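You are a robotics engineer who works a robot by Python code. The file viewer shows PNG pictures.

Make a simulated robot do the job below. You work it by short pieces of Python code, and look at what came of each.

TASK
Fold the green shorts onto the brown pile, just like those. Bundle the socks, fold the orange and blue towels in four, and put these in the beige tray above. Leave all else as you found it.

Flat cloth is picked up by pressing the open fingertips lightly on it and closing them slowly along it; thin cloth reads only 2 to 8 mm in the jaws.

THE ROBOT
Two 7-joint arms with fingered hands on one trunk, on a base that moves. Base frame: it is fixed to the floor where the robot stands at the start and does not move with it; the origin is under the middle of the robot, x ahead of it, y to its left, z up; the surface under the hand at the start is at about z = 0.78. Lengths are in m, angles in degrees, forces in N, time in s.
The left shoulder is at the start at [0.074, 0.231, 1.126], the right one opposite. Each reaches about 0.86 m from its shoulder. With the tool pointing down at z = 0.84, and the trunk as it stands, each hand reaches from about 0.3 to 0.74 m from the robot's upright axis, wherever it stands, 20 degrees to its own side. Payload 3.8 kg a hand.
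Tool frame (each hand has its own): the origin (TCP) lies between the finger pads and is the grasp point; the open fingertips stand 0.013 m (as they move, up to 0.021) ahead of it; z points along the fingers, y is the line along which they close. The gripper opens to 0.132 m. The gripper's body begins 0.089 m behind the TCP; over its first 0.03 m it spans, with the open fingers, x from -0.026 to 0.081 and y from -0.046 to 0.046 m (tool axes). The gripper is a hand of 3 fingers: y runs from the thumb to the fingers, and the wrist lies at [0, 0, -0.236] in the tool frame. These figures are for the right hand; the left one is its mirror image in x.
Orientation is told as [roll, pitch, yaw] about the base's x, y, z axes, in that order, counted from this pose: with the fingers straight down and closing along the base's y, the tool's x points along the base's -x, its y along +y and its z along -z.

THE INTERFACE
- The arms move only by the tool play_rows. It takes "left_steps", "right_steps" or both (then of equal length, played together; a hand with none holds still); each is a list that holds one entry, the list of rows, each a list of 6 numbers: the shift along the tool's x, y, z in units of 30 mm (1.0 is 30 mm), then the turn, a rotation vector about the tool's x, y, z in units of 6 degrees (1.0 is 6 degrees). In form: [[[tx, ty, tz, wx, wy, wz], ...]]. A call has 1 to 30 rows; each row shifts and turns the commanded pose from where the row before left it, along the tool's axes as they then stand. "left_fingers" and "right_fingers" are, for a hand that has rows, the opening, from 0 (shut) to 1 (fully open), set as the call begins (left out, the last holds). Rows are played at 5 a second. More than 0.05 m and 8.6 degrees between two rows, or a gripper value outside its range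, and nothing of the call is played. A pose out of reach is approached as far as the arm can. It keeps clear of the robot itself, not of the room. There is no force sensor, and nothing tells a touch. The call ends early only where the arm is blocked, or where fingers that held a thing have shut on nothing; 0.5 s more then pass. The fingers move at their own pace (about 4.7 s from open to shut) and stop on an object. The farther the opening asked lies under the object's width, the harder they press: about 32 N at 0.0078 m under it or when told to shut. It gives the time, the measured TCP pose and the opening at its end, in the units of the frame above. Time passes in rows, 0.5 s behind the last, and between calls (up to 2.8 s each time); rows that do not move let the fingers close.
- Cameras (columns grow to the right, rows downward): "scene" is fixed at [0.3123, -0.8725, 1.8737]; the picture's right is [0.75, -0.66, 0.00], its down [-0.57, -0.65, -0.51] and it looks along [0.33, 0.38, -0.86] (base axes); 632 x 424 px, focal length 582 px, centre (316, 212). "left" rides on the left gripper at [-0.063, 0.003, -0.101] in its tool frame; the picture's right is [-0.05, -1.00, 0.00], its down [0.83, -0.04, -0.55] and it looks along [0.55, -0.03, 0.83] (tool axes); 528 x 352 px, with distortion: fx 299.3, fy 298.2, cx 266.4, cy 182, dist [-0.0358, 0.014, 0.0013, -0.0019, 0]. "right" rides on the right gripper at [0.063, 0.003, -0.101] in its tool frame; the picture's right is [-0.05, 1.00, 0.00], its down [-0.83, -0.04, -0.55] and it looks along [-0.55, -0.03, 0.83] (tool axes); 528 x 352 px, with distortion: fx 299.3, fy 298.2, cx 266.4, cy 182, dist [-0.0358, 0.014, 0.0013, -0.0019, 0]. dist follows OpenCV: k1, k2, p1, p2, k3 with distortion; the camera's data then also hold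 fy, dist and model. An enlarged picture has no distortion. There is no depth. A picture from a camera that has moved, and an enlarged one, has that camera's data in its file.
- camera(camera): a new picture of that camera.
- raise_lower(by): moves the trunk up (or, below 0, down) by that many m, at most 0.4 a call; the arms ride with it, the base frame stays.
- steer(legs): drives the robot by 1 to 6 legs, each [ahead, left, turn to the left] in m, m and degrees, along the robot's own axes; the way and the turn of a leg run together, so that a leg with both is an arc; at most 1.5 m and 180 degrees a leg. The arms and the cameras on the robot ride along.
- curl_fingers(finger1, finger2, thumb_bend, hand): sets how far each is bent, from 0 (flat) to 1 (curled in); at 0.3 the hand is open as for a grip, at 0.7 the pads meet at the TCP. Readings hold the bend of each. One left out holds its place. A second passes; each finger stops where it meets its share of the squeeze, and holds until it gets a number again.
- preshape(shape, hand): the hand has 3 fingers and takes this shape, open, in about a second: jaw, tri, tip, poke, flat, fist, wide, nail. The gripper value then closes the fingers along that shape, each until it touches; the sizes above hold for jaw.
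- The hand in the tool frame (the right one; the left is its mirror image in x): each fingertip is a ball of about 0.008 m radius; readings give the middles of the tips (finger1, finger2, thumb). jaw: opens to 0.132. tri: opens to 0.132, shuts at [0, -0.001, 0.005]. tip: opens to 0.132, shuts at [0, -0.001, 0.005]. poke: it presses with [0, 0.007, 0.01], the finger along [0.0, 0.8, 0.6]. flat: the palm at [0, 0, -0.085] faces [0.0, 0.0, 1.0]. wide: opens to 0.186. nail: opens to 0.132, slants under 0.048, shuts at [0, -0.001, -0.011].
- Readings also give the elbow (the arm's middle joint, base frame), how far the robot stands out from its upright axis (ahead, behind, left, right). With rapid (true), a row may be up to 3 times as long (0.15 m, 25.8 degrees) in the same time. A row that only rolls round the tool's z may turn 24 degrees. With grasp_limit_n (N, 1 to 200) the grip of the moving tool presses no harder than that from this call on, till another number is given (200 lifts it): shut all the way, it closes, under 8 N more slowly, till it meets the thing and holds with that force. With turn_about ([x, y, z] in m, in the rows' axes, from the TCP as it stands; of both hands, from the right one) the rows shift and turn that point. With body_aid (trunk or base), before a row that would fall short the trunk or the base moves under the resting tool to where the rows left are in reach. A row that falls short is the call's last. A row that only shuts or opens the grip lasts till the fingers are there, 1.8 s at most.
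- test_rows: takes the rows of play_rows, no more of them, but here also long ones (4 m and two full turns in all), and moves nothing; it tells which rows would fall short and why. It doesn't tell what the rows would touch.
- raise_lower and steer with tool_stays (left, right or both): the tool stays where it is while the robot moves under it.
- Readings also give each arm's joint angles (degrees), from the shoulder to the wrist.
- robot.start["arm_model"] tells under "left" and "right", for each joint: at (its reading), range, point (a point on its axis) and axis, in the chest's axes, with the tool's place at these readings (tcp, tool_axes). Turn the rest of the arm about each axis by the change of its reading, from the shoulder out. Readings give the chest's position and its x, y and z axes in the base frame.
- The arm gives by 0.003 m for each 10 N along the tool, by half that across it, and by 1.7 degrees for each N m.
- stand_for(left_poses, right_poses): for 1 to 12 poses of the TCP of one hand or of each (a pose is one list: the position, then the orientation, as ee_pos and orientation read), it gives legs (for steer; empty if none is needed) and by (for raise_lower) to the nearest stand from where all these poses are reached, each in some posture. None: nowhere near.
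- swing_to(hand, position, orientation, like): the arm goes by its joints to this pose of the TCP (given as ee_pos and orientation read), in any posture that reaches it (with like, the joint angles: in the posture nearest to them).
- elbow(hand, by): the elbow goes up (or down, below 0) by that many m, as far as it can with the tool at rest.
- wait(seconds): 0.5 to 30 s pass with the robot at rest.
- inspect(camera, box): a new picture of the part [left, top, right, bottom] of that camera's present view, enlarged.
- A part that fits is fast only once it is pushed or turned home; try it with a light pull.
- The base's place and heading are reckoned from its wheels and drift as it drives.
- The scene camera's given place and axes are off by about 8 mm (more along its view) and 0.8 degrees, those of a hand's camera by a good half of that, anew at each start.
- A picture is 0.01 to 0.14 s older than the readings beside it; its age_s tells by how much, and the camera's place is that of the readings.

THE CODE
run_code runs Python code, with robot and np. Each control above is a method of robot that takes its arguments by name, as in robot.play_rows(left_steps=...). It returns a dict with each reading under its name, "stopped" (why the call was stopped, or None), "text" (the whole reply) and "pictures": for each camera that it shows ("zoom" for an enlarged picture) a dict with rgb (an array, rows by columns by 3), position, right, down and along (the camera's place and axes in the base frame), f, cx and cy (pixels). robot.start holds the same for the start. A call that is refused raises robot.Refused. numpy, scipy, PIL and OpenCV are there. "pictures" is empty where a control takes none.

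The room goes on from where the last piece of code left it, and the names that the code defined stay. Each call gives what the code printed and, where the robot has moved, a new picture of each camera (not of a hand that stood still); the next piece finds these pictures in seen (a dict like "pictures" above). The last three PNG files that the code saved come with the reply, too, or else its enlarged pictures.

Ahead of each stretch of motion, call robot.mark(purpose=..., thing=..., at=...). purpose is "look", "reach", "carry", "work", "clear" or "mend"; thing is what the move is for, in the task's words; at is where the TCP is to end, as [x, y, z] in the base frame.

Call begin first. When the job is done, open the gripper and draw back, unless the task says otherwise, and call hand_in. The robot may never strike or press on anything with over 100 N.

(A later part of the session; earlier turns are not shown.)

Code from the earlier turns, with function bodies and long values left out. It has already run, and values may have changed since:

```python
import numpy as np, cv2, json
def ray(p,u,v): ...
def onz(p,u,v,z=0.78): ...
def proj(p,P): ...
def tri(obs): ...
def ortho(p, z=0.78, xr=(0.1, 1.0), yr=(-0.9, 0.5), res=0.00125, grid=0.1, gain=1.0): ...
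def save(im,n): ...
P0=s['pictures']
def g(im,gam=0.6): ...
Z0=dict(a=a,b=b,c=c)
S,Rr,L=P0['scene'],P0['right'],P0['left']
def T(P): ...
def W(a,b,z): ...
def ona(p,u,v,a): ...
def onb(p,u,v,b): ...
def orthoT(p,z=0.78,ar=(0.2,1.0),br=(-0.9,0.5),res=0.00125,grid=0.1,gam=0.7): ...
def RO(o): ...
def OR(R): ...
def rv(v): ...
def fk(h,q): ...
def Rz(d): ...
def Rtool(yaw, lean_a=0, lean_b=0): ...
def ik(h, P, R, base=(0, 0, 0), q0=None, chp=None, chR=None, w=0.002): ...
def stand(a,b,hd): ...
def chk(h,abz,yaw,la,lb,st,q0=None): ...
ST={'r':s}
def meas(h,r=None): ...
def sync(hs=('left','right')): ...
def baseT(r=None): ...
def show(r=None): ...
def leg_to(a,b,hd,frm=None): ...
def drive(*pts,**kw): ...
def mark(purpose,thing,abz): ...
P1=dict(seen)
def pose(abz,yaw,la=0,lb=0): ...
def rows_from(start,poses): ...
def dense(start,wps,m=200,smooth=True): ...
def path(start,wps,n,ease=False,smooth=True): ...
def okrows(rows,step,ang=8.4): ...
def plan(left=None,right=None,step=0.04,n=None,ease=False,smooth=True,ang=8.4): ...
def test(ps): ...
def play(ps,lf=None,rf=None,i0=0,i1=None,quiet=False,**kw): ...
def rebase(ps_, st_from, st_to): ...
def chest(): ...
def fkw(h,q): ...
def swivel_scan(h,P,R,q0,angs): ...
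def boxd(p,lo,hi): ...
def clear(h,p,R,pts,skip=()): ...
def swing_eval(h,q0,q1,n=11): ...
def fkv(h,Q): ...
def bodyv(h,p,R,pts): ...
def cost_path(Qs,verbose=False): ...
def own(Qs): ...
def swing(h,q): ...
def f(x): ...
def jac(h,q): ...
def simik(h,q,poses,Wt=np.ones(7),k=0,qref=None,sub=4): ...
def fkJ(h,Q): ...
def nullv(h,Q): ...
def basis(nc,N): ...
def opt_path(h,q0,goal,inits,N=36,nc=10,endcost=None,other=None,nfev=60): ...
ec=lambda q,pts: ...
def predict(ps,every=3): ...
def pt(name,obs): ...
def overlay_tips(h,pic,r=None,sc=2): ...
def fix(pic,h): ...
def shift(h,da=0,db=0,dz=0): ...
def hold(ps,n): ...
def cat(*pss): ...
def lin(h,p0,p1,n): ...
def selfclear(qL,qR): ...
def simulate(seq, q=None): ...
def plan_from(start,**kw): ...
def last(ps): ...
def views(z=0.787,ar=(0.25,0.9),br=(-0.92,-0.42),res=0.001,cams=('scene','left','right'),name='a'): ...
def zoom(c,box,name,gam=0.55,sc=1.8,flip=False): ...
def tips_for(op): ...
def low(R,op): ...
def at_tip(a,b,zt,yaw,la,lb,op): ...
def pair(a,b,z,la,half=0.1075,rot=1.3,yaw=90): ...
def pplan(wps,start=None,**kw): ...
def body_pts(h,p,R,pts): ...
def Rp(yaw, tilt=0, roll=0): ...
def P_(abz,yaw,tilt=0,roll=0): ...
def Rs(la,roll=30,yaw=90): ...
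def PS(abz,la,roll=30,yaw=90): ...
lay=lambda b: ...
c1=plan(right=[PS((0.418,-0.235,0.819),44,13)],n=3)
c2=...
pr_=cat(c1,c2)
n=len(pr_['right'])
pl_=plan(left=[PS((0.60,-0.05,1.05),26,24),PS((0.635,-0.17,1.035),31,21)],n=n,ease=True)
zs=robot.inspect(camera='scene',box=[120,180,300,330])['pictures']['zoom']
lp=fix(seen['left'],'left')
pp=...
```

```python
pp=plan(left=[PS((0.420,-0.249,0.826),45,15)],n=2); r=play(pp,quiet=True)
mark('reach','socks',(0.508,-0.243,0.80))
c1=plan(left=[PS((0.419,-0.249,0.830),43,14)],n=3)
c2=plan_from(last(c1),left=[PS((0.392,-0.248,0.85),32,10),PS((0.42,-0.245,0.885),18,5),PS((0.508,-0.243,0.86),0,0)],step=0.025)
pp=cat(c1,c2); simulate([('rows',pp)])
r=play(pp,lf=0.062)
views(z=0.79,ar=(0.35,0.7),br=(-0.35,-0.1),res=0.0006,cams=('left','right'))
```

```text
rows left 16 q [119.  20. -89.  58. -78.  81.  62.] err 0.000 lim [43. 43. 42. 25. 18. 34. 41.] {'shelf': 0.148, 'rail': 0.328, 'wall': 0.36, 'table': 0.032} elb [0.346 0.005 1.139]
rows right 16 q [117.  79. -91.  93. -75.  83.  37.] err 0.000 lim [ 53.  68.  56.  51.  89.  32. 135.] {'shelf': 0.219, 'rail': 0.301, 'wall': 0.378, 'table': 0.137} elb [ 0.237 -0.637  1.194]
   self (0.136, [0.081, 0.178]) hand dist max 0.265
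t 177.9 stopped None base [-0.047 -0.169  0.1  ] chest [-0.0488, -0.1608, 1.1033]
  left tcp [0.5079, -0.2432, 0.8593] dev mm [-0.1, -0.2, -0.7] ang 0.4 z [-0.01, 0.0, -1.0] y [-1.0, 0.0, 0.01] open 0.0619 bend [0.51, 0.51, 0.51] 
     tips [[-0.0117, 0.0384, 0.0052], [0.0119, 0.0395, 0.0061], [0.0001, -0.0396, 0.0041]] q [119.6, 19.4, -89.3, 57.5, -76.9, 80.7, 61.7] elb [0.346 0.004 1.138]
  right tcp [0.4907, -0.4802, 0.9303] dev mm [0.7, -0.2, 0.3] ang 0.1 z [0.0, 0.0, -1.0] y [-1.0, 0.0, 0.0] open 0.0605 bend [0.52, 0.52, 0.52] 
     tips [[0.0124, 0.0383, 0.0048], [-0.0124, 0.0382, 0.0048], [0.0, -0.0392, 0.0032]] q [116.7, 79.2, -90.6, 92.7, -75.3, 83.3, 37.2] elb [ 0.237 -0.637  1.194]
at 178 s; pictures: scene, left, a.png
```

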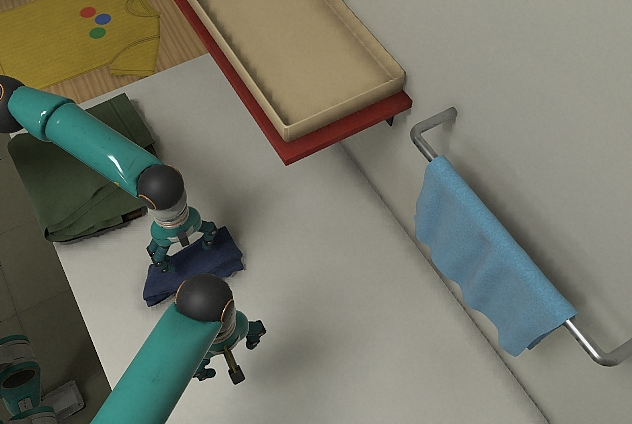

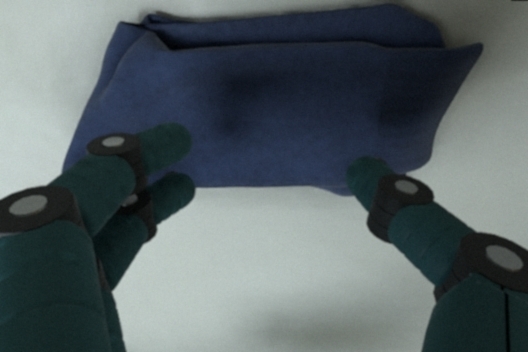

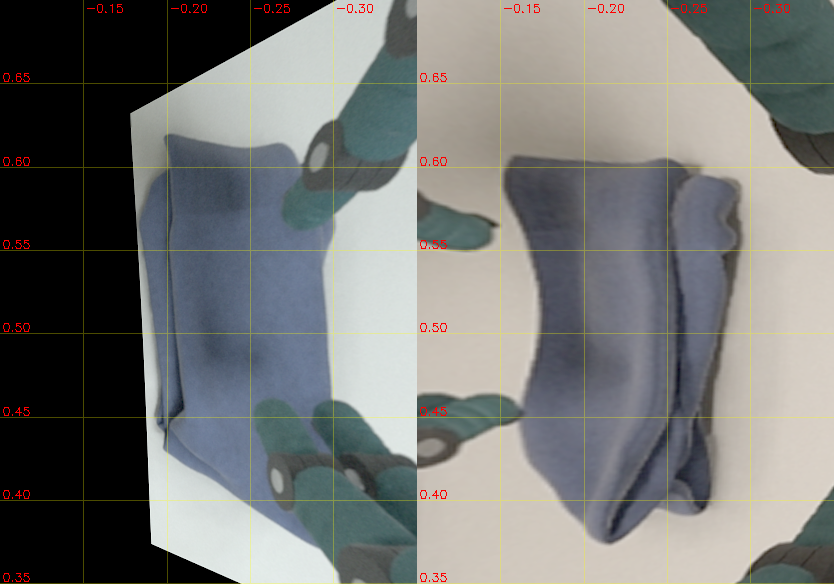

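```python
pp=plan(left=[P_((0.505,-0.241,0.7985),90,-1)],step=0.016,ease=True)
r=play(pp)
```

```text
t 179.2 stopped None base [-0.047 -0.169  0.1  ] chest [-0.0498, -0.1602, 1.1036]
  left tcp [0.5061, -0.2414, 0.803] dev mm [1.1, -0.4, 4.5] ang 0.4 z [-0.02, -0.01, -1.0] y [-1.0, 0.0, 0.02] open 0.0616 bend [0.51, 0.51, 0.51] 
     tips [[-0.0117, 0.0384, 0.0052], [0.0122, 0.039, 0.0054], [0.0001, -0.0396, 0.0041]] q [114.5, 17.2, -91.1, 55.5, -79.2, 76.4, 60.9] elb [ 0.345 -0.     1.105]
  right tcp [0.49, -0.4799, 0.9308] dev mm [-0.0, 0.1, 0.8] ang 0.1 z [0.0, -0.0, -1.0] y [-1.0, 0.0, -0.0] open 0.0605 bend [0.52, 0.52, 0.52] 
     tips [[0.0124, 0.0383, 0.0048], [-0.0124, 0.0382, 0.0048], [0.0, -0.0392, 0.0032]] q [116.6, 79.2, -90.6, 92.7, -75.3, 83.2, 37.2] elb [ 0.237 -0.637  1.194]
at 179 s; pictures: scene, left
```

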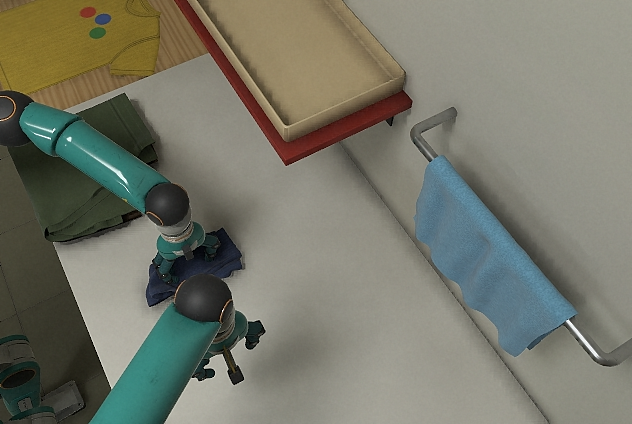

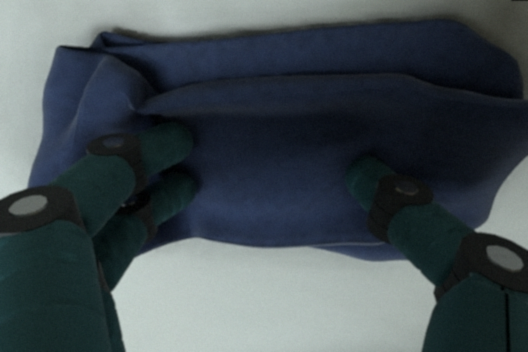

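```python
mark('work','socks',(0.505,-0.241,0.90))
r=play(hold({'left':[shift('left',dz=0.0008)]},11),lf=0)
zb=zoom('right',[150,200,400,352],'a',gam=0.5,flip=True)
if r['left_opening']>0.003:
    pp=plan(left=[PS((0.505,-0.241,0.84),3,0),PS((0.55,-0.235,0.905),22,0)],step=0.02,ease=True)
    r=play(pp)
    zb=zoom('right',[130,200,400,352],'b',gam=0.5,flip=True)
```

```text
t 184.9 stopped None base [-0.047 -0.169  0.1  ] chest [-0.0495, -0.1604, 1.1033]
  left tcp [0.506, -0.2409, 0.8026] dev mm [1.0, 0.1, 3.3] ang 0.4 z [-0.01, -0.01, -1.0] y [-1.0, 0.0, 0.01] open 0.015 bend [0.7, 0.68, 0.65] 
     tips [[-0.0117, 0.0088, 0.0052], [0.0114, 0.0125, 0.0028], [-0.0006, -0.0153, 0.0018]] q [114.5, 17.4, -91.2, 55.9, -79.3, 76.3, 61.1] elb [0.346 0.001 1.105]
  right tcp [0.4903, -0.4799, 0.9307] dev mm [0.3, 0.1, 0.7] ang 0.1 z [0.0, -0.0, -1.0] y [-1.0, 0.0, -0.0] open 0.0605 bend [0.52, 0.52, 0.52] 
     tips [[0.0124, 0.0383, 0.0048], [-0.0124, 0.0382, 0.0048], [0.0, -0.0392, 0.0032]] q [116.7, 79.2, -90.6, 92.7, -75.3, 83.3, 37.2] elb [ 0.237 -0.637  1.194]
t 187.0 stopped None base [-0.047 -0.169  0.1  ] chest [-0.0491, -0.1606, 1.1043]
  left tcp [0.5511, -0.2346, 0.9057] dev mm [1.1, 0.4, 0.7] ang 0.2 z [0.38, -0.0, -0.93] y [-0.93, 0.0, -0.38] open 0.0143 bend [0.7, 0.69, 0.65] 
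     tips [[-0.0119, 0.0079, 0.0055], [0.0113, 0.013, 0.0023], [-0.0005, -0.0158, 0.0032]] q [126.8, 26.5, -95.4, 75.0, -92.8, 69.6, 77.8] elb [0.342 0.032 1.189]
  right tcp [0.4907, -0.48, 0.9306] dev mm [0.7, 0.0, 0.6] ang 0.1 z [0.0, 0.0, -1.0] y [-1.0, 0.0, 0.0] open 0.0605 bend [0.52, 0.52, 0.52] 
     tips [[0.0124, 0.0383, 0.0048], [-0.0124, 0.0382, 0.0048], [0.0, -0.0392, 0.0032]] q [116.5, 79.1, -90.6, 92.7, -75.3, 83.2, 37.2] elb [ 0.237 -0.637  1.194]
at 187 s; pictures: scene, left, a.png, b.png
```

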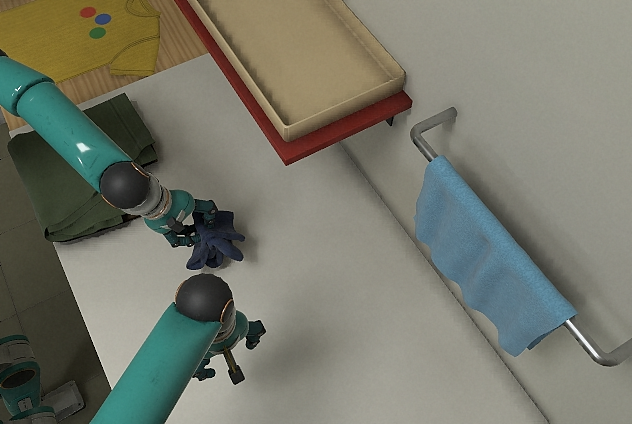

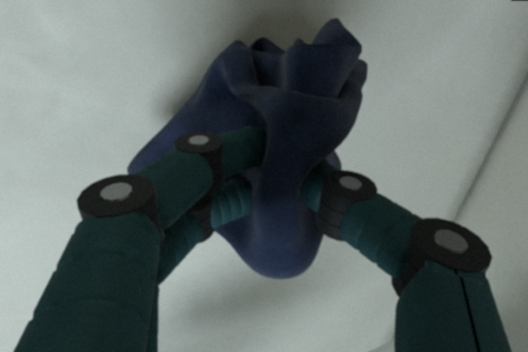

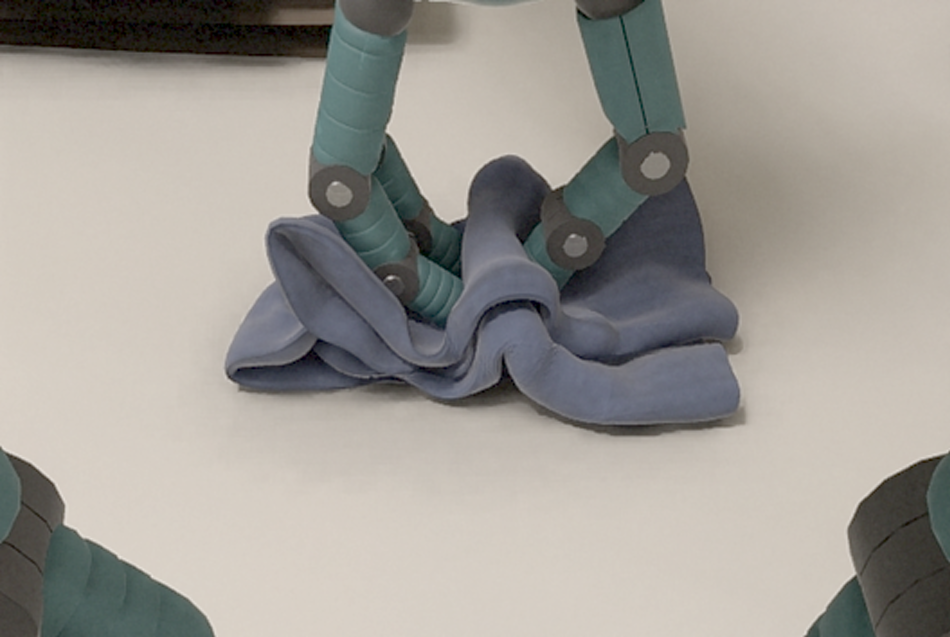

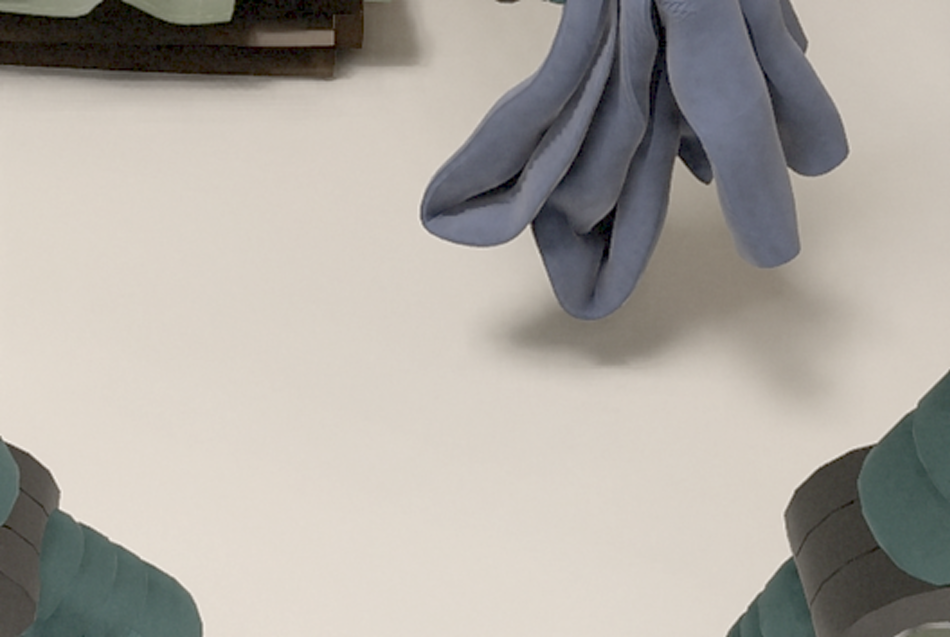

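```python
pp=plan(left=[PS((0.64,-0.21,0.91),42,0),PS((0.715,-0.19,0.885),57,0),PS((0.685,-0.185,0.85),58,0),PS((0.63,-0.185,0.83),58,0),PS((0.595,-0.185,0.82),56,0)],step=0.02,ease=True)
simulate([('rows',pp)]); test(pp)
```

```text
rows left 27 q [ 117.   27. -111.   91. -148.   68.  120.] err 0.000 lim [43. 46. 36. 53. 16. 46. 52.] {'shelf': 0.108, 'rail': 0.243, 'wall': 0.202, 'table': 0.013} elb [0.352 0.054 1.126]
rows right 27 q [117.  79. -91.  93. -75.  83.  37.] err 0.000 lim [ 53.  68.  56.  51.  89.  32. 135.] {'shelf': 0.219, 'rail': 0.301, 'wall': 0.378, 'table': 0.137} elb [ 0.237 -0.636  1.194]
   self (0.148, [0.09, 0.178]) hand dist max 0.370
27 rows: every row is in reach
left fingertips at the last pose, as now bent (base frame): [[0.552, -0.283, 0.81], [0.543, -0.306, 0.808], [0.561, -0.297, 0.831]]
at 188 s; pictures: scene
```

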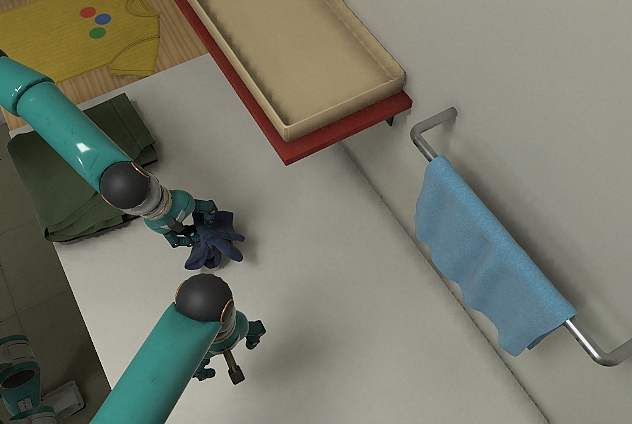

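```python
mark('work','socks',(0.595,-0.185,0.82))
r=play(pp)
za=zoom('scene',[170,160,320,290],'a',gam=0.5); zb=zoom('right',[80,220,280,352],'b',gam=0.5,flip=True)
```

```text
t 193.3 stopped None base [-0.047 -0.169  0.1  ] chest [-0.0493, -0.1606, 1.1048]
  left tcp [0.5953, -0.1841, 0.82] dev mm [0.3, 0.9, 0.0] ang 0.4 z [0.83, -0.0, -0.55] y [-0.55, -0.0, -0.83] open 0.0143 bend [0.71, 0.7, 0.65] 
     tips [[-0.0118, 0.0063, 0.0047], [0.0125, 0.011, 0.002], [-0.0005, -0.0158, 0.0032]] q [116.4, 27.3, -111.0, 91.2, -148.6, 67.8, 119.8] elb [0.352 0.056 1.124]
  right tcp [0.4906, -0.4801, 0.9304] dev mm [0.6, -0.1, 0.4] ang 0.1 z [0.0, 0.0, -1.0] y [-1.0, 0.0, 0.0] open 0.0605 bend [0.52, 0.52, 0.52] 
     tips [[0.0124, 0.0383, 0.0048], [-0.0124, 0.0382, 0.0048], [0.0, -0.0392, 0.0032]] q [116.4, 79.0, -90.7, 92.6, -75.3, 83.1, 37.2] elb [ 0.237 -0.636  1.195]
at 193 s; pictures: scene, left, a.png, b.png
```

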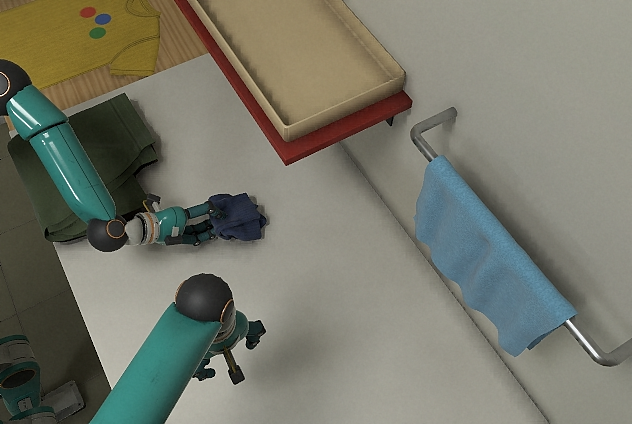

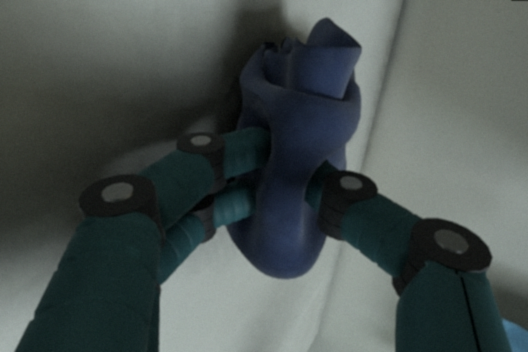

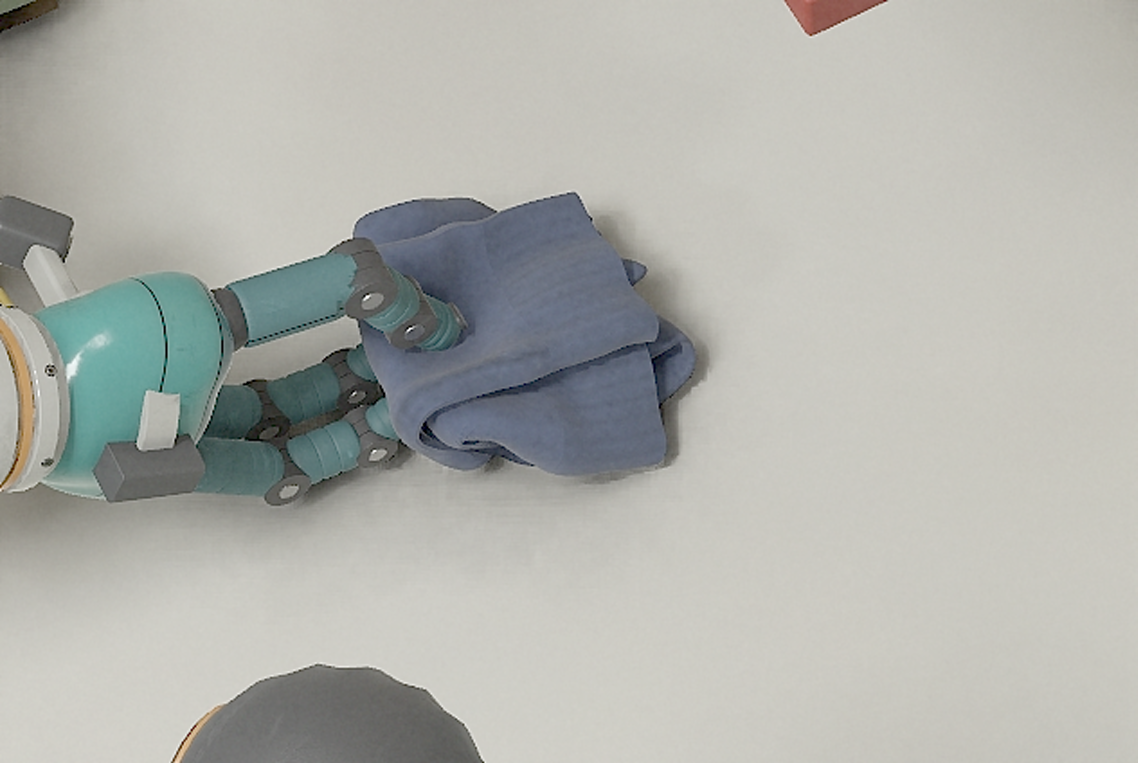

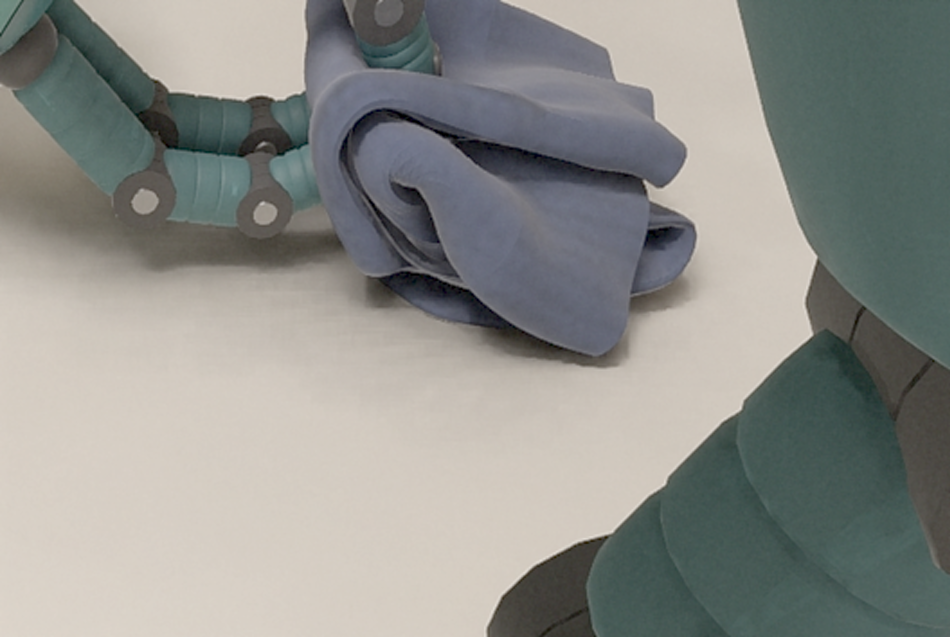

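```python
mark('clear','socks',(0.50,-0.05,0.98))
c1=plan(left=[PS((0.595,-0.185,0.829),54,0)],n=4)
c2=plan_from(last(c1),left=[PS((0.56,-0.185,0.845),46,0),PS((0.52,-0.16,0.90),28,0),PS((0.48,-0.06,1.0),8,0)],step=0.035)
pp=cat(c1,c2); simulate([('rows',pp)])
r=play(pp,lf=0.055)
za=zoom('scene',[170,160,320,290],'a',gam=0.5); zb=zoom('right',[80,220,280,352],'b',gam=0.5,flip=True)
```

```text
rows left 14 q [133.  59. -92.  98. -74.  81.  65.] err 0.000 lim [37. 50. 36. 43. 17. 34. 53.] {'shelf': 0.169, 'rail': 0.343, 'wall': 0.322, 'table': 0.016} elb [0.294 0.196 1.251]
rows right 14 q [116.  79. -91.  93. -75.  83.  37.] err 0.000 lim [ 54.  68.  56.  51.  89.  32. 135.] {'shelf': 0.219, 'rail': 0.301, 'wall': 0.378, 'table': 0.137} elb [ 0.237 -0.636  1.195]
   self (0.215, [0.101, 0.178]) hand dist max 0.426
t 196.7 stopped None base [-0.047 -0.169  0.1  ] chest [-0.0488, -0.1608, 1.1036]
  left tcp [0.4804, -0.0595, 0.9995] dev mm [0.4, 0.5, -0.5] ang 0.4 z [0.14, -0.01, -0.99] y [-0.99, -0.0, -0.14] open 0.0556 bend [0.53, 0.53, 0.53] 
     tips [[-0.0121, 0.0364, 0.0043], [0.0122, 0.0362, 0.0047], [-0.0003, -0.0363, 0.0044]] q [132.9, 58.9, -92.4, 97.8, -73.4, 80.9, 65.0] elb [0.294 0.198 1.25 ]
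  right tcp [0.4907, -0.4804, 0.9302] dev mm [0.7, -0.4, 0.2] ang 0.1 z [0.0, 0.0, -1.0] y [-1.0, 0.0, 0.0] open 0.0605 bend [0.52, 0.52, 0.52] 
     tips [[0.0124, 0.0383, 0.0048], [-0.0124, 0.0382, 0.0048], [0.0, -0.0392, 0.0032]] q [116.6, 79.2, -90.6, 92.7, -75.3, 83.2, 37.2] elb [ 0.237 -0.637  1.194]
at 197 s; pictures: scene, left, a.png, b.png
```

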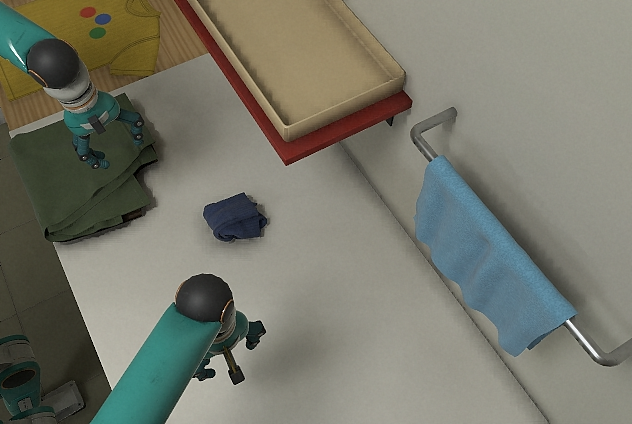

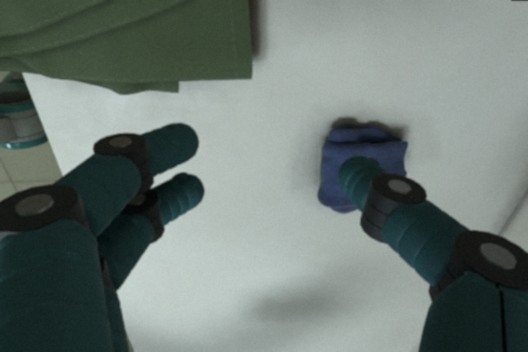

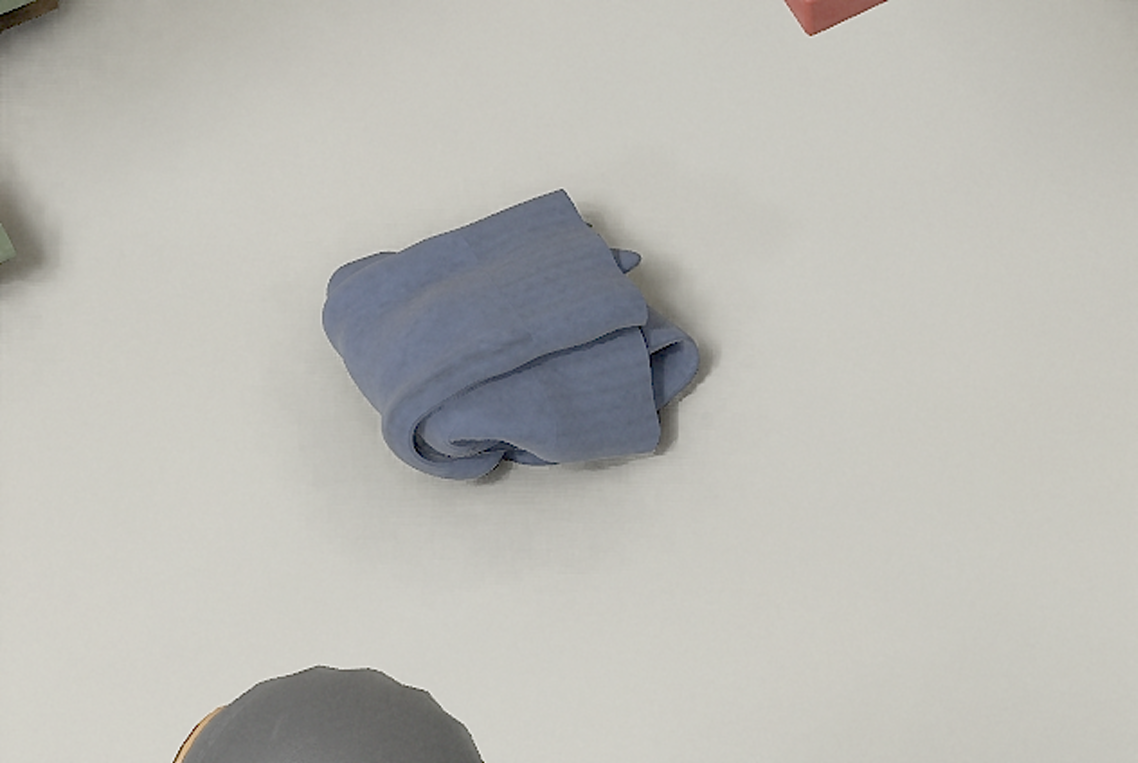

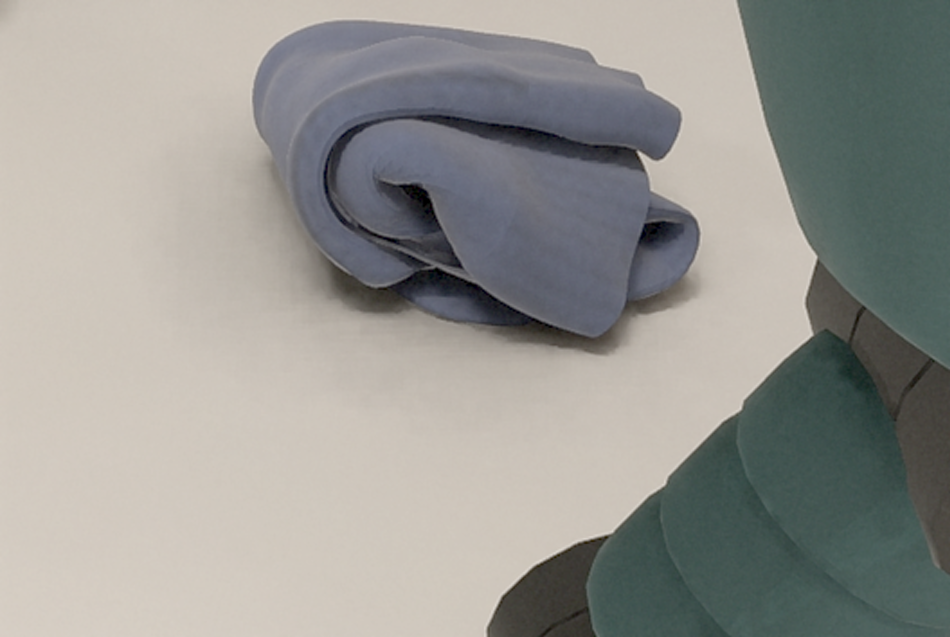

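```python
za=zoom('scene',[490,280,610,370],'a',gam=0.6); zb=zoom('scene',[390,130,520,280],'b',gam=0.6)
```

```text
at 197 s; pictures: a.png, b.png
```

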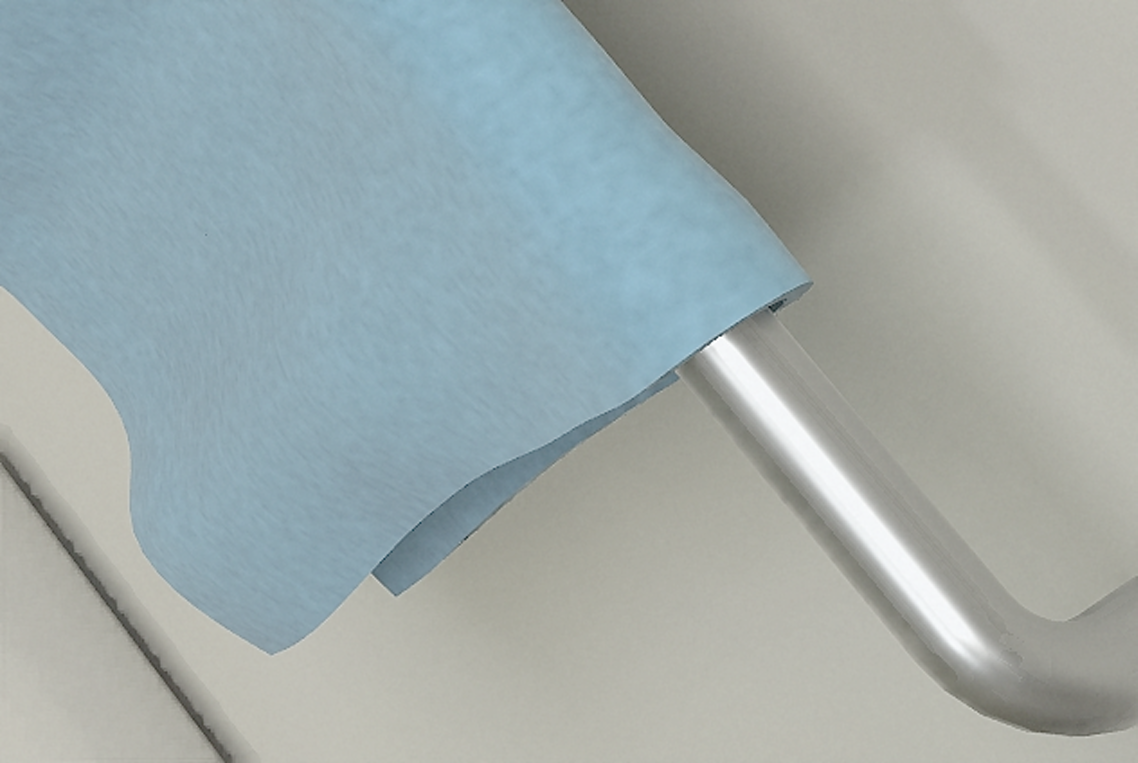

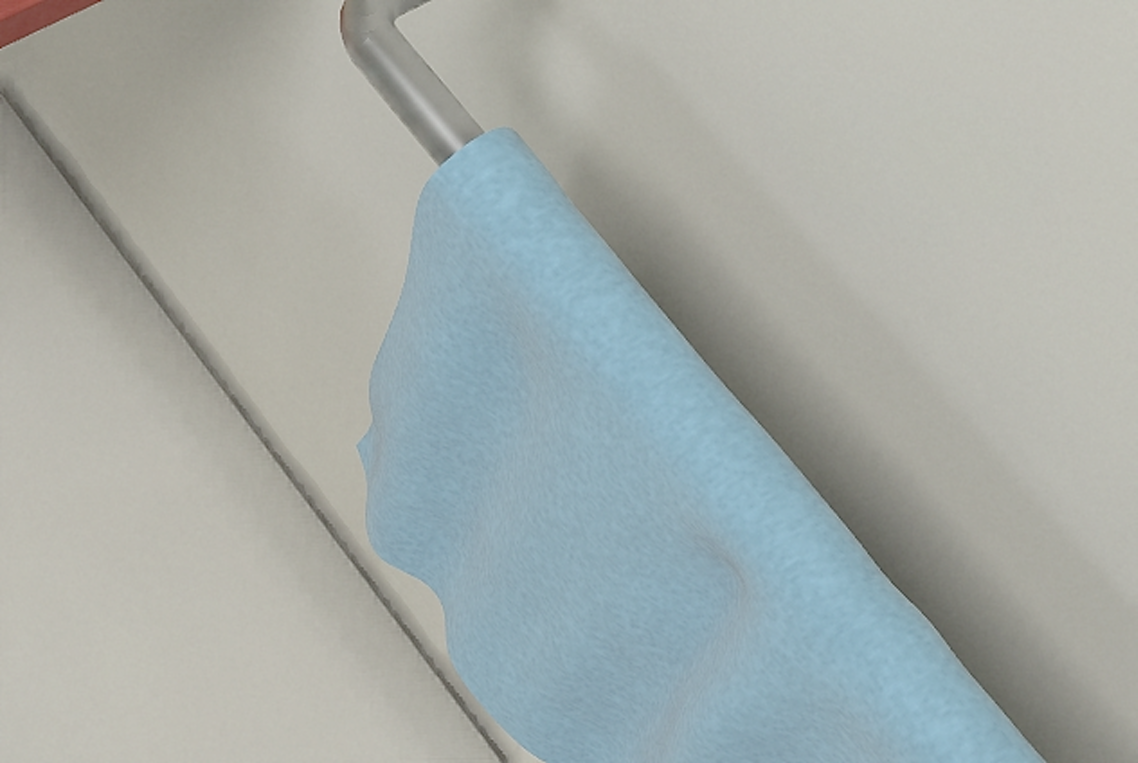

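```python
def shiftcam(p,da=0,db=0):
    q=dict(p); q['position']=np.array(p['position'])+W(da,db,0); return q
R1=shiftcam(fix(P1['right'],'right'),0,0.006)
R0p=fix(P0['right'],'right')
pt('front bottom right',[(za,272/1.8,655/1.8),(R1,152,239)])
pt('front bottom left',[(S,415,222),(R1,290,281),(R0p,171,300)])
for a_ in(0.865,0.875,0.885): print('back corner if a=',a_,T(ona(za,397/1.8,595/1.8,a_)))
print('rail width',T(onz(za,677/1.8,372/1.8,1.2)),T(onz(za,770/1.8,312/1.8,1.2)),'towel right end',T(onz(za,750/1.8,322/1.8,1.21)))
zt=zoom('scene',[160,0,420,175],'a',gam=0.7)
l2=fix(Z0['left2'],'right')
for a_ in (0.71,0.72): print('tray rim corner (hand cam)',T(onb(shiftcam(l2,0,0.008),527-335/2,353-82/2,-0.28)))
for zr_ in(1.16,1.17): print(zr_,T(onz(S,286,127,zr_)),T(onz(S,406,73,zr_)),T(onz(S,192,0,zr_)),T(onz(S,342,0,zr_)))
print('tray foot',T(onz(S,287,141,1.122)),'shelf top corner',T(onz(S,286,159,1.122)))
```

```text
front bottom right [0.8565, -0.7277, 1.017] [0.002 0.002]
front bottom left [0.868, -0.4546, 1.0118] [0.008 0.002 0.007]
back corner if a= 0.865 [ 0.865 -0.735  1.052]
back corner if a= 0.875 [ 0.875 -0.734  1.031]
back corner if a= 0.885 [ 0.885 -0.732  1.01 ]
rail width [ 0.85  -0.742  1.2  ] [ 0.868 -0.742  1.2  ] towel right end [ 0.859 -0.742  1.21 ]
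tray rim corner (hand cam) [ 0.716 -0.28   1.165]
tray rim corner (hand cam) [ 0.716 -0.28   1.165]
1.16 [ 0.722 -0.28   1.16 ] [ 0.948 -0.282  1.16 ] [0.716 0.06  1.16 ] [ 0.95  -0.077  1.16 ]
1.17 [ 0.719 -0.288  1.17 ] [ 0.941 -0.289  1.17 ] [0.713 0.048 1.17 ] [ 0.943 -0.087  1.17 ]
tray foot [ 0.723 -0.279  1.122] shelf top corner [ 0.704 -0.309  1.122]
at 197 s; pictures: a.png
```

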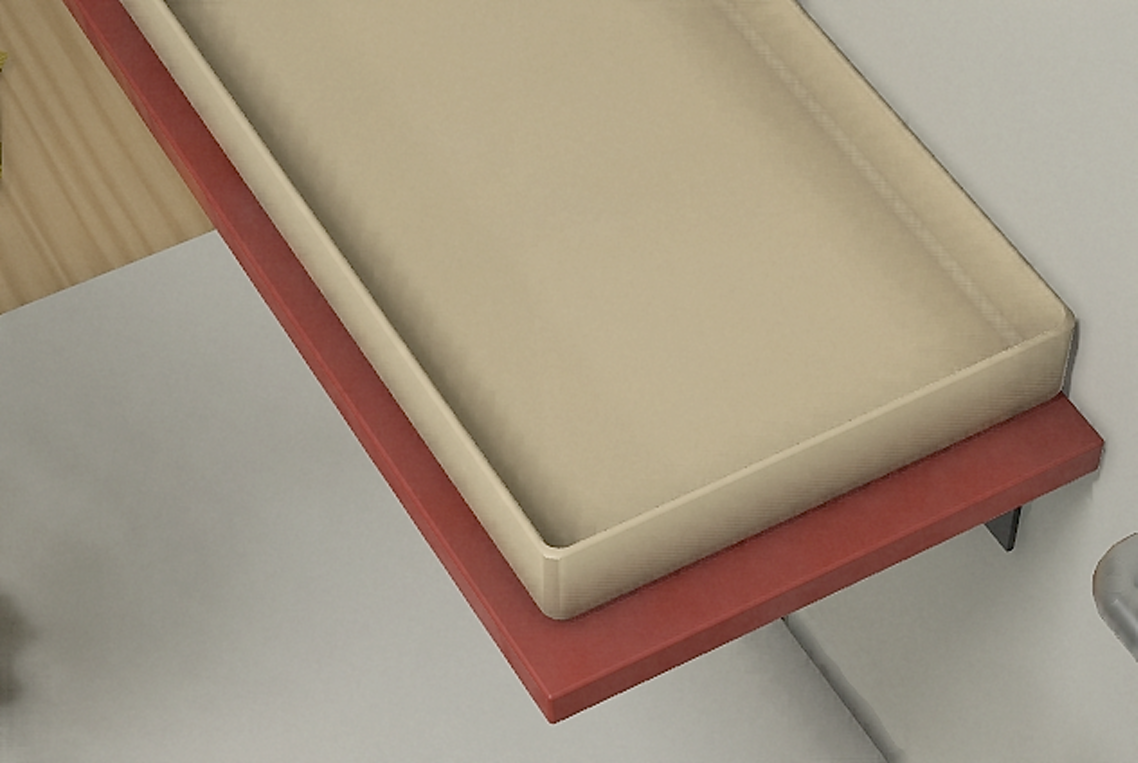

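```python
mark('reach','blue towel',(0.86,-0.72,1.2))
r=drive((0.075,-0.605,0))
pp=plan(left=[PS((0.68,-0.49,1.15),30,0),PS((0.785,-0.485,1.245),52,0)],right=[PS((0.67,-0.78,1.12),30,0),PS((0.785,-0.725,1.245),52,0)],step=0.035,ease=True)
simulate([('rows',pp)]); test(pp)
```

```text
[[0.12170129563075327, -0.4359142890437642, -0.09999999999999964]]
t 201.2 stopped None base [ 0.075 -0.611  0.1  ] chest [-0.0128, -0.6191, 1.1037]
  left tcp [0.603, -0.501, 0.9995] dev mm [0.0, 0.0, 0.0] ang 0.0 z [0.14, -0.0, -0.99] y [-0.99, -0.01, -0.14] open 0.0556 bend [0.53, 0.53, 0.53] 
     tips [[-0.0121, 0.0364, 0.0043], [0.0122, 0.0362, 0.0047], [-0.0003, -0.0363, 0.0044]] q [132.9, 58.8, -92.5, 97.8, -73.5, 80.9, 65.1] elb [ 0.415 -0.245  1.25 ]
  right tcp [0.6149, -0.9213, 0.9305] dev mm [0.0, 0.0, 0.0] ang 0.0 z [0.0, 0.0, -1.0] y [-1.0, -0.0, 0.0] open 0.0605 bend [0.52, 0.52, 0.52] 
     tips [[0.0124, 0.0383, 0.0048], [-0.0124, 0.0382, 0.0048], [0.0, -0.0392, 0.0032]] q [116.6, 79.1, -90.6, 92.7, -75.3, 83.3, 37.2] elb [ 0.362 -1.079  1.194]
rows left 15 q [145.  54. -91.  73. -99.  70.  53.] err 0.000 lim [ 24.  77.  55.  46.  65.  32. 107.] {'shelf': 0.13, 'rail': 0.06, 'wall': 0.132, 'table': 0.219} elb [ 0.397 -0.281  1.305]
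rows right 15 q [ 141.   53.  -83.   72. -103.   74.   53.] err 0.000 lim [ 29.  68.  57.  43.  61.  31. 113.] {'shelf': 0.391, 'rail': 0.06, 'wall': 0.132, 'table': 0.169} elb [ 0.41  -0.935  1.292]
   self (0.136, [0.137, 0.137]) hand dist max 0.415
15 rows: every row is in reach
left fingertips at the last pose, as now bent (base frame): [[0.663, -0.611, 1.214], [0.658, -0.635, 1.214], [0.704, -0.631, 1.272]]
right fingertips at the last pose, as now bent (base frame): [[0.61, -0.87, 1.212], [0.615, -0.847, 1.212], [0.658, -0.868, 1.274]]
at 201 s; pictures: scene, right, left
```

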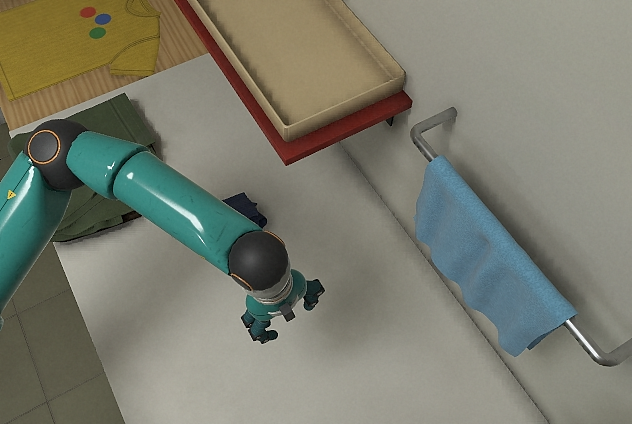

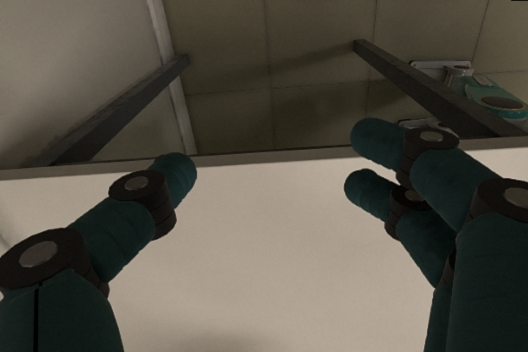

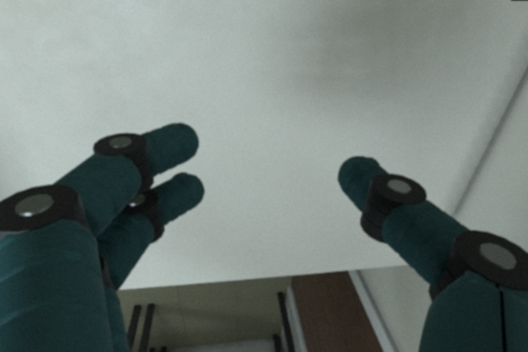

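```python
pp=plan(left=[PS((0.69,-0.49,1.15),32,0),PS((0.785,-0.485,1.245),52,0)],right=[PS((0.72,-0.86,1.15),32,0),PS((0.785,-0.725,1.245),52,0)],step=0.035,ease=True)
simulate([('rows',pp)])
k=int(np.argmin([abs(p[0][2]-1.17) for p in pp['right']]))+1; print(k)
r=play(pp,i1=k,lf=0.05,rf=0.05)
PP=pp;KK=k
```

```text
rows left 15 q [145.  54. -91.  73. -99.  70.  53.] err 0.000 lim [ 25.  77.  55.  46.  65.  33. 107.] {'shelf': 0.126, 'rail': 0.06, 'wall': 0.132, 'table': 0.218} elb [ 0.397 -0.281  1.305]
rows right 15 q [ 141.   53.  -83.   72. -103.   74.   53.] err 0.000 lim [ 29.  67.  57.  52.  61.  30. 119.] {'shelf': 0.391, 'rail': 0.06, 'wall': 0.132, 'table': 0.178} elb [ 0.41  -0.935  1.292]
   self (0.136, [0.137, 0.137]) hand dist max 0.426
9
t 204.1 stopped None base [ 0.075 -0.611  0.1  ] chest [-0.0128, -0.6199, 1.104]
  left tcp [0.7025, -0.4902, 1.1645] dev mm [0.7, -1.0, -0.3] ang 0.3 z [0.57, 0.0, -0.82] y [-0.82, -0.0, -0.57] open 0.049 bend [0.55, 0.55, 0.55] 
     tips [[-0.0119, 0.0335, 0.006], [0.011, 0.0321, 0.0066], [-0.0005, -0.0336, 0.0043]] q [143.9, 58.9, -90.0, 86.1, -87.3, 79.8, 58.5] elb [ 0.391 -0.256  1.299]
  right tcp [0.7258, -0.8536, 1.1612] dev mm [-1.1, -1.3, -0.2] ang 0.2 z [0.56, 0.0, -0.83] y [-0.83, -0.0, -0.56] open 0.0497 bend [0.55, 0.55, 0.55] 
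     tips [[0.0118, 0.0329, 0.0052], [-0.0124, 0.0319, 0.005], [-0.0002, -0.034, 0.0043]] q [134.4, 71.7, -81.5, 83.7, -89.6, 81.6, 42.7] elb [ 0.374 -1.033  1.261]
at 204 s; pictures: scene, right, left
```

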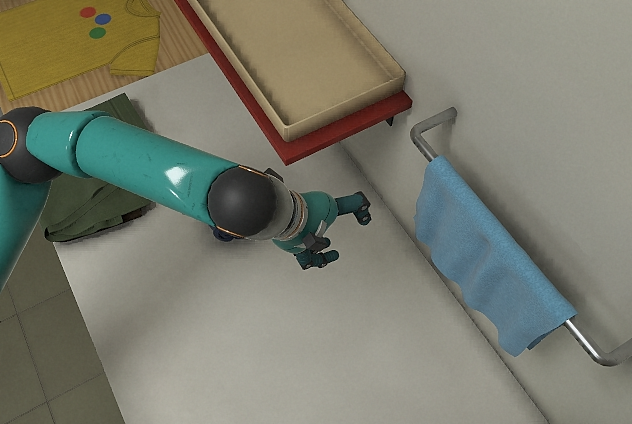

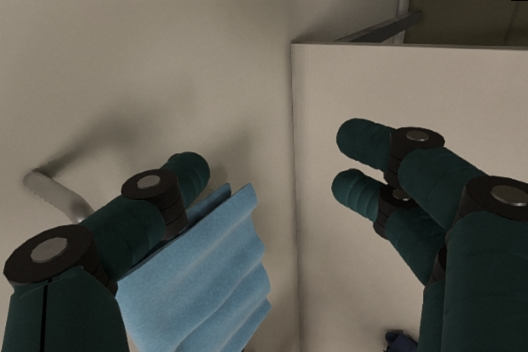

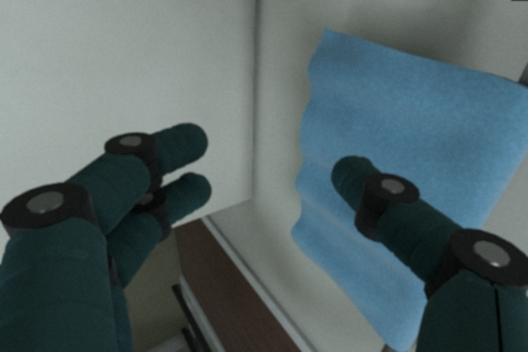

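```python
Q1=dict(seen)
zr1=zoom('right',[100,160,290,290],'a',gam=0.55)
pt('front corner',[(za,272/1.8,655/1.8),(fix(Q1['right'],'right'),250,183)])
pt('back corner',[(za,397/1.8,595/1.8),(fix(Q1['right'],'right'),228,183)])
pt('front corner L',[(za,272/1.8,655/1.8),(fix(Q1['left'],'left'),291,232)])
pt('rail mount right',[(fix(Q1['right'],'right'),33,180),(fix(P1['right'],'right'),0,0)]) if False else None
print('mount',T(ona(fix(Q1['right'],'right'),33,180,0.935)), 'corner wall/table',T(onz(fix(Q1['right'],'right'),291,43,0.779)))
```

```text
front corner [0.8491, -0.7299, 1.0282] [0.002 0.002]
back corner [0.8669, -0.7338, 1.0448] [0.002 0.002]
front corner L [0.8646, -0.7273, 1.008] [0.005 0.005]
mount [ 0.935 -0.798  1.188] corner wall/table [ 0.937 -0.833  0.779]
at 204 s; pictures: a.png
```

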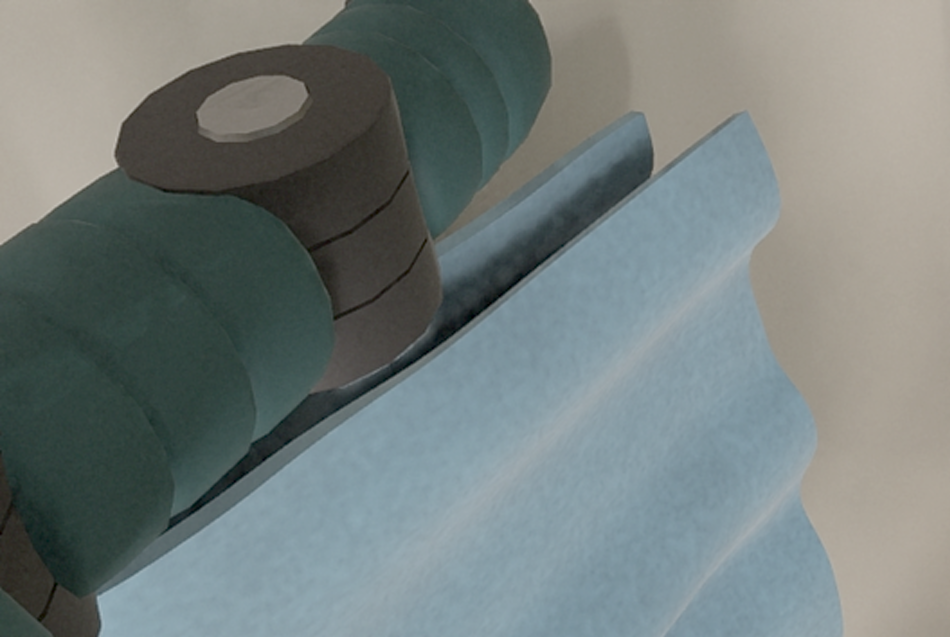

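```python
r=play(PP,i0=KK)
Q2=dict(seen)
```

```text
t 205.8 stopped None base [ 0.075 -0.611  0.1  ] chest [-0.0127, -0.6197, 1.1041]
  left tcp [0.7854, -0.4853, 1.2454] dev mm [0.4, -0.3, 0.4] ang 0.2 z [0.79, -0.0, -0.62] y [-0.62, 0.0, -0.79] open 0.049 bend [0.55, 0.55, 0.55] 
     tips [[-0.0119, 0.0335, 0.006], [0.011, 0.0321, 0.0066], [-0.0005, -0.0336, 0.0043]] q [144.6, 54.1, -89.4, 72.4, -99.1, 70.6, 52.6] elb [ 0.399 -0.282  1.304]
  right tcp [0.7839, -0.7255, 1.2451] dev mm [-1.1, -0.5, 0.1] ang 0.1 z [0.79, 0.0, -0.61] y [-0.61, 0.0, -0.79] open 0.05 bend [0.55, 0.55, 0.55] 
     tips [[0.0118, 0.0329, 0.0052], [-0.0124, 0.0319, 0.005], [-0.0002, -0.034, 0.0043]] q [140.9, 53.5, -82.4, 73.0, -103.9, 74.5, 53.4] elb [ 0.41  -0.938  1.291]
at 206 s; pictures: scene, right, left
```

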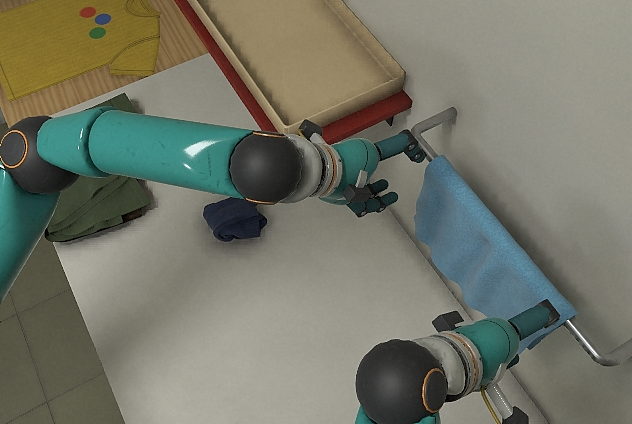

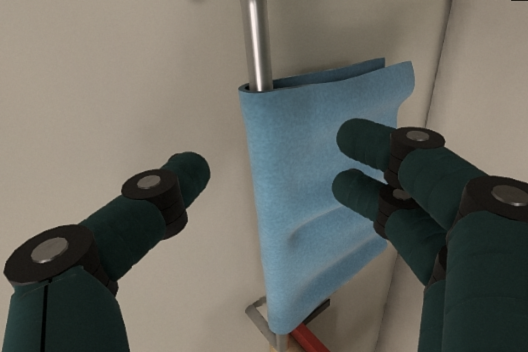

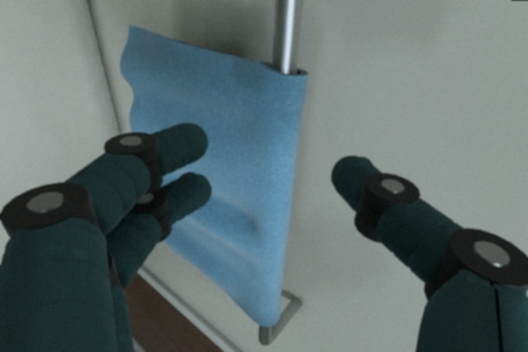

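```python
def azline(p,u,v):
    o,d=ray(p,u,v); o=T(o); d=T(d); return o[[0,2]],d[[0,2]]/np.linalg.norm(d[[0,2]])
def az(lines):
    A=np.zeros((2,2));b=np.zeros(2)
    for o,d in lines: M=np.eye(2)-np.outer(d,d); A+=M; b+=M@o
    return np.linalg.solve(A,b)
zR=zoom('right',[210,20,330,120],'a',gam=0.7); zL=zoom('left',[230,10,350,110],'b',gam=0.7)
sl=azline(za,723/1.8,345/1.8)
for h,uv in(('right',(259,65)),('left',(286,55))):
    l=azline(fix(Q2[h],h),*uv); X=az([sl,l]); print(h,X,l,'depth',np.linalg.norm(X-l[0]))
# the scene's view of the fingertips
for h in('left','right'):
    P,R=meas(h); print(h,[np.round(proj(Q2['scene'],P+R@np.array(t)),1) for t in ST['r'][h+'_fingertips']])
zs=zoom('scene',[330,110,450,230],'c',gam=0.6)
P,R=meas('left'); print([np.round(proj(zs,P+R@np.array(t))*1.8) for t in ST['r']['left_fingertips']])
```

```text
right [1.457 0.156] (array([0.669, 1.243]), array([ 0.587, -0.81 ])) depth 1.3427923452054304
left [1.302 0.426] (array([0.643, 1.244]), array([ 0.628, -0.779])) depth 1.050953595779149
left [array([384.1, 184.4]), array([394.6, 196.2]), array([419.5, 154.5])]
right [array([511. , 350.9]), array([498. , 332.9]), array([546.6, 308.8])]
[array([531., 473.]), array([598., 548.]), array([756., 283.])]
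at 206 s; pictures: a.png, b.png, c.png
```

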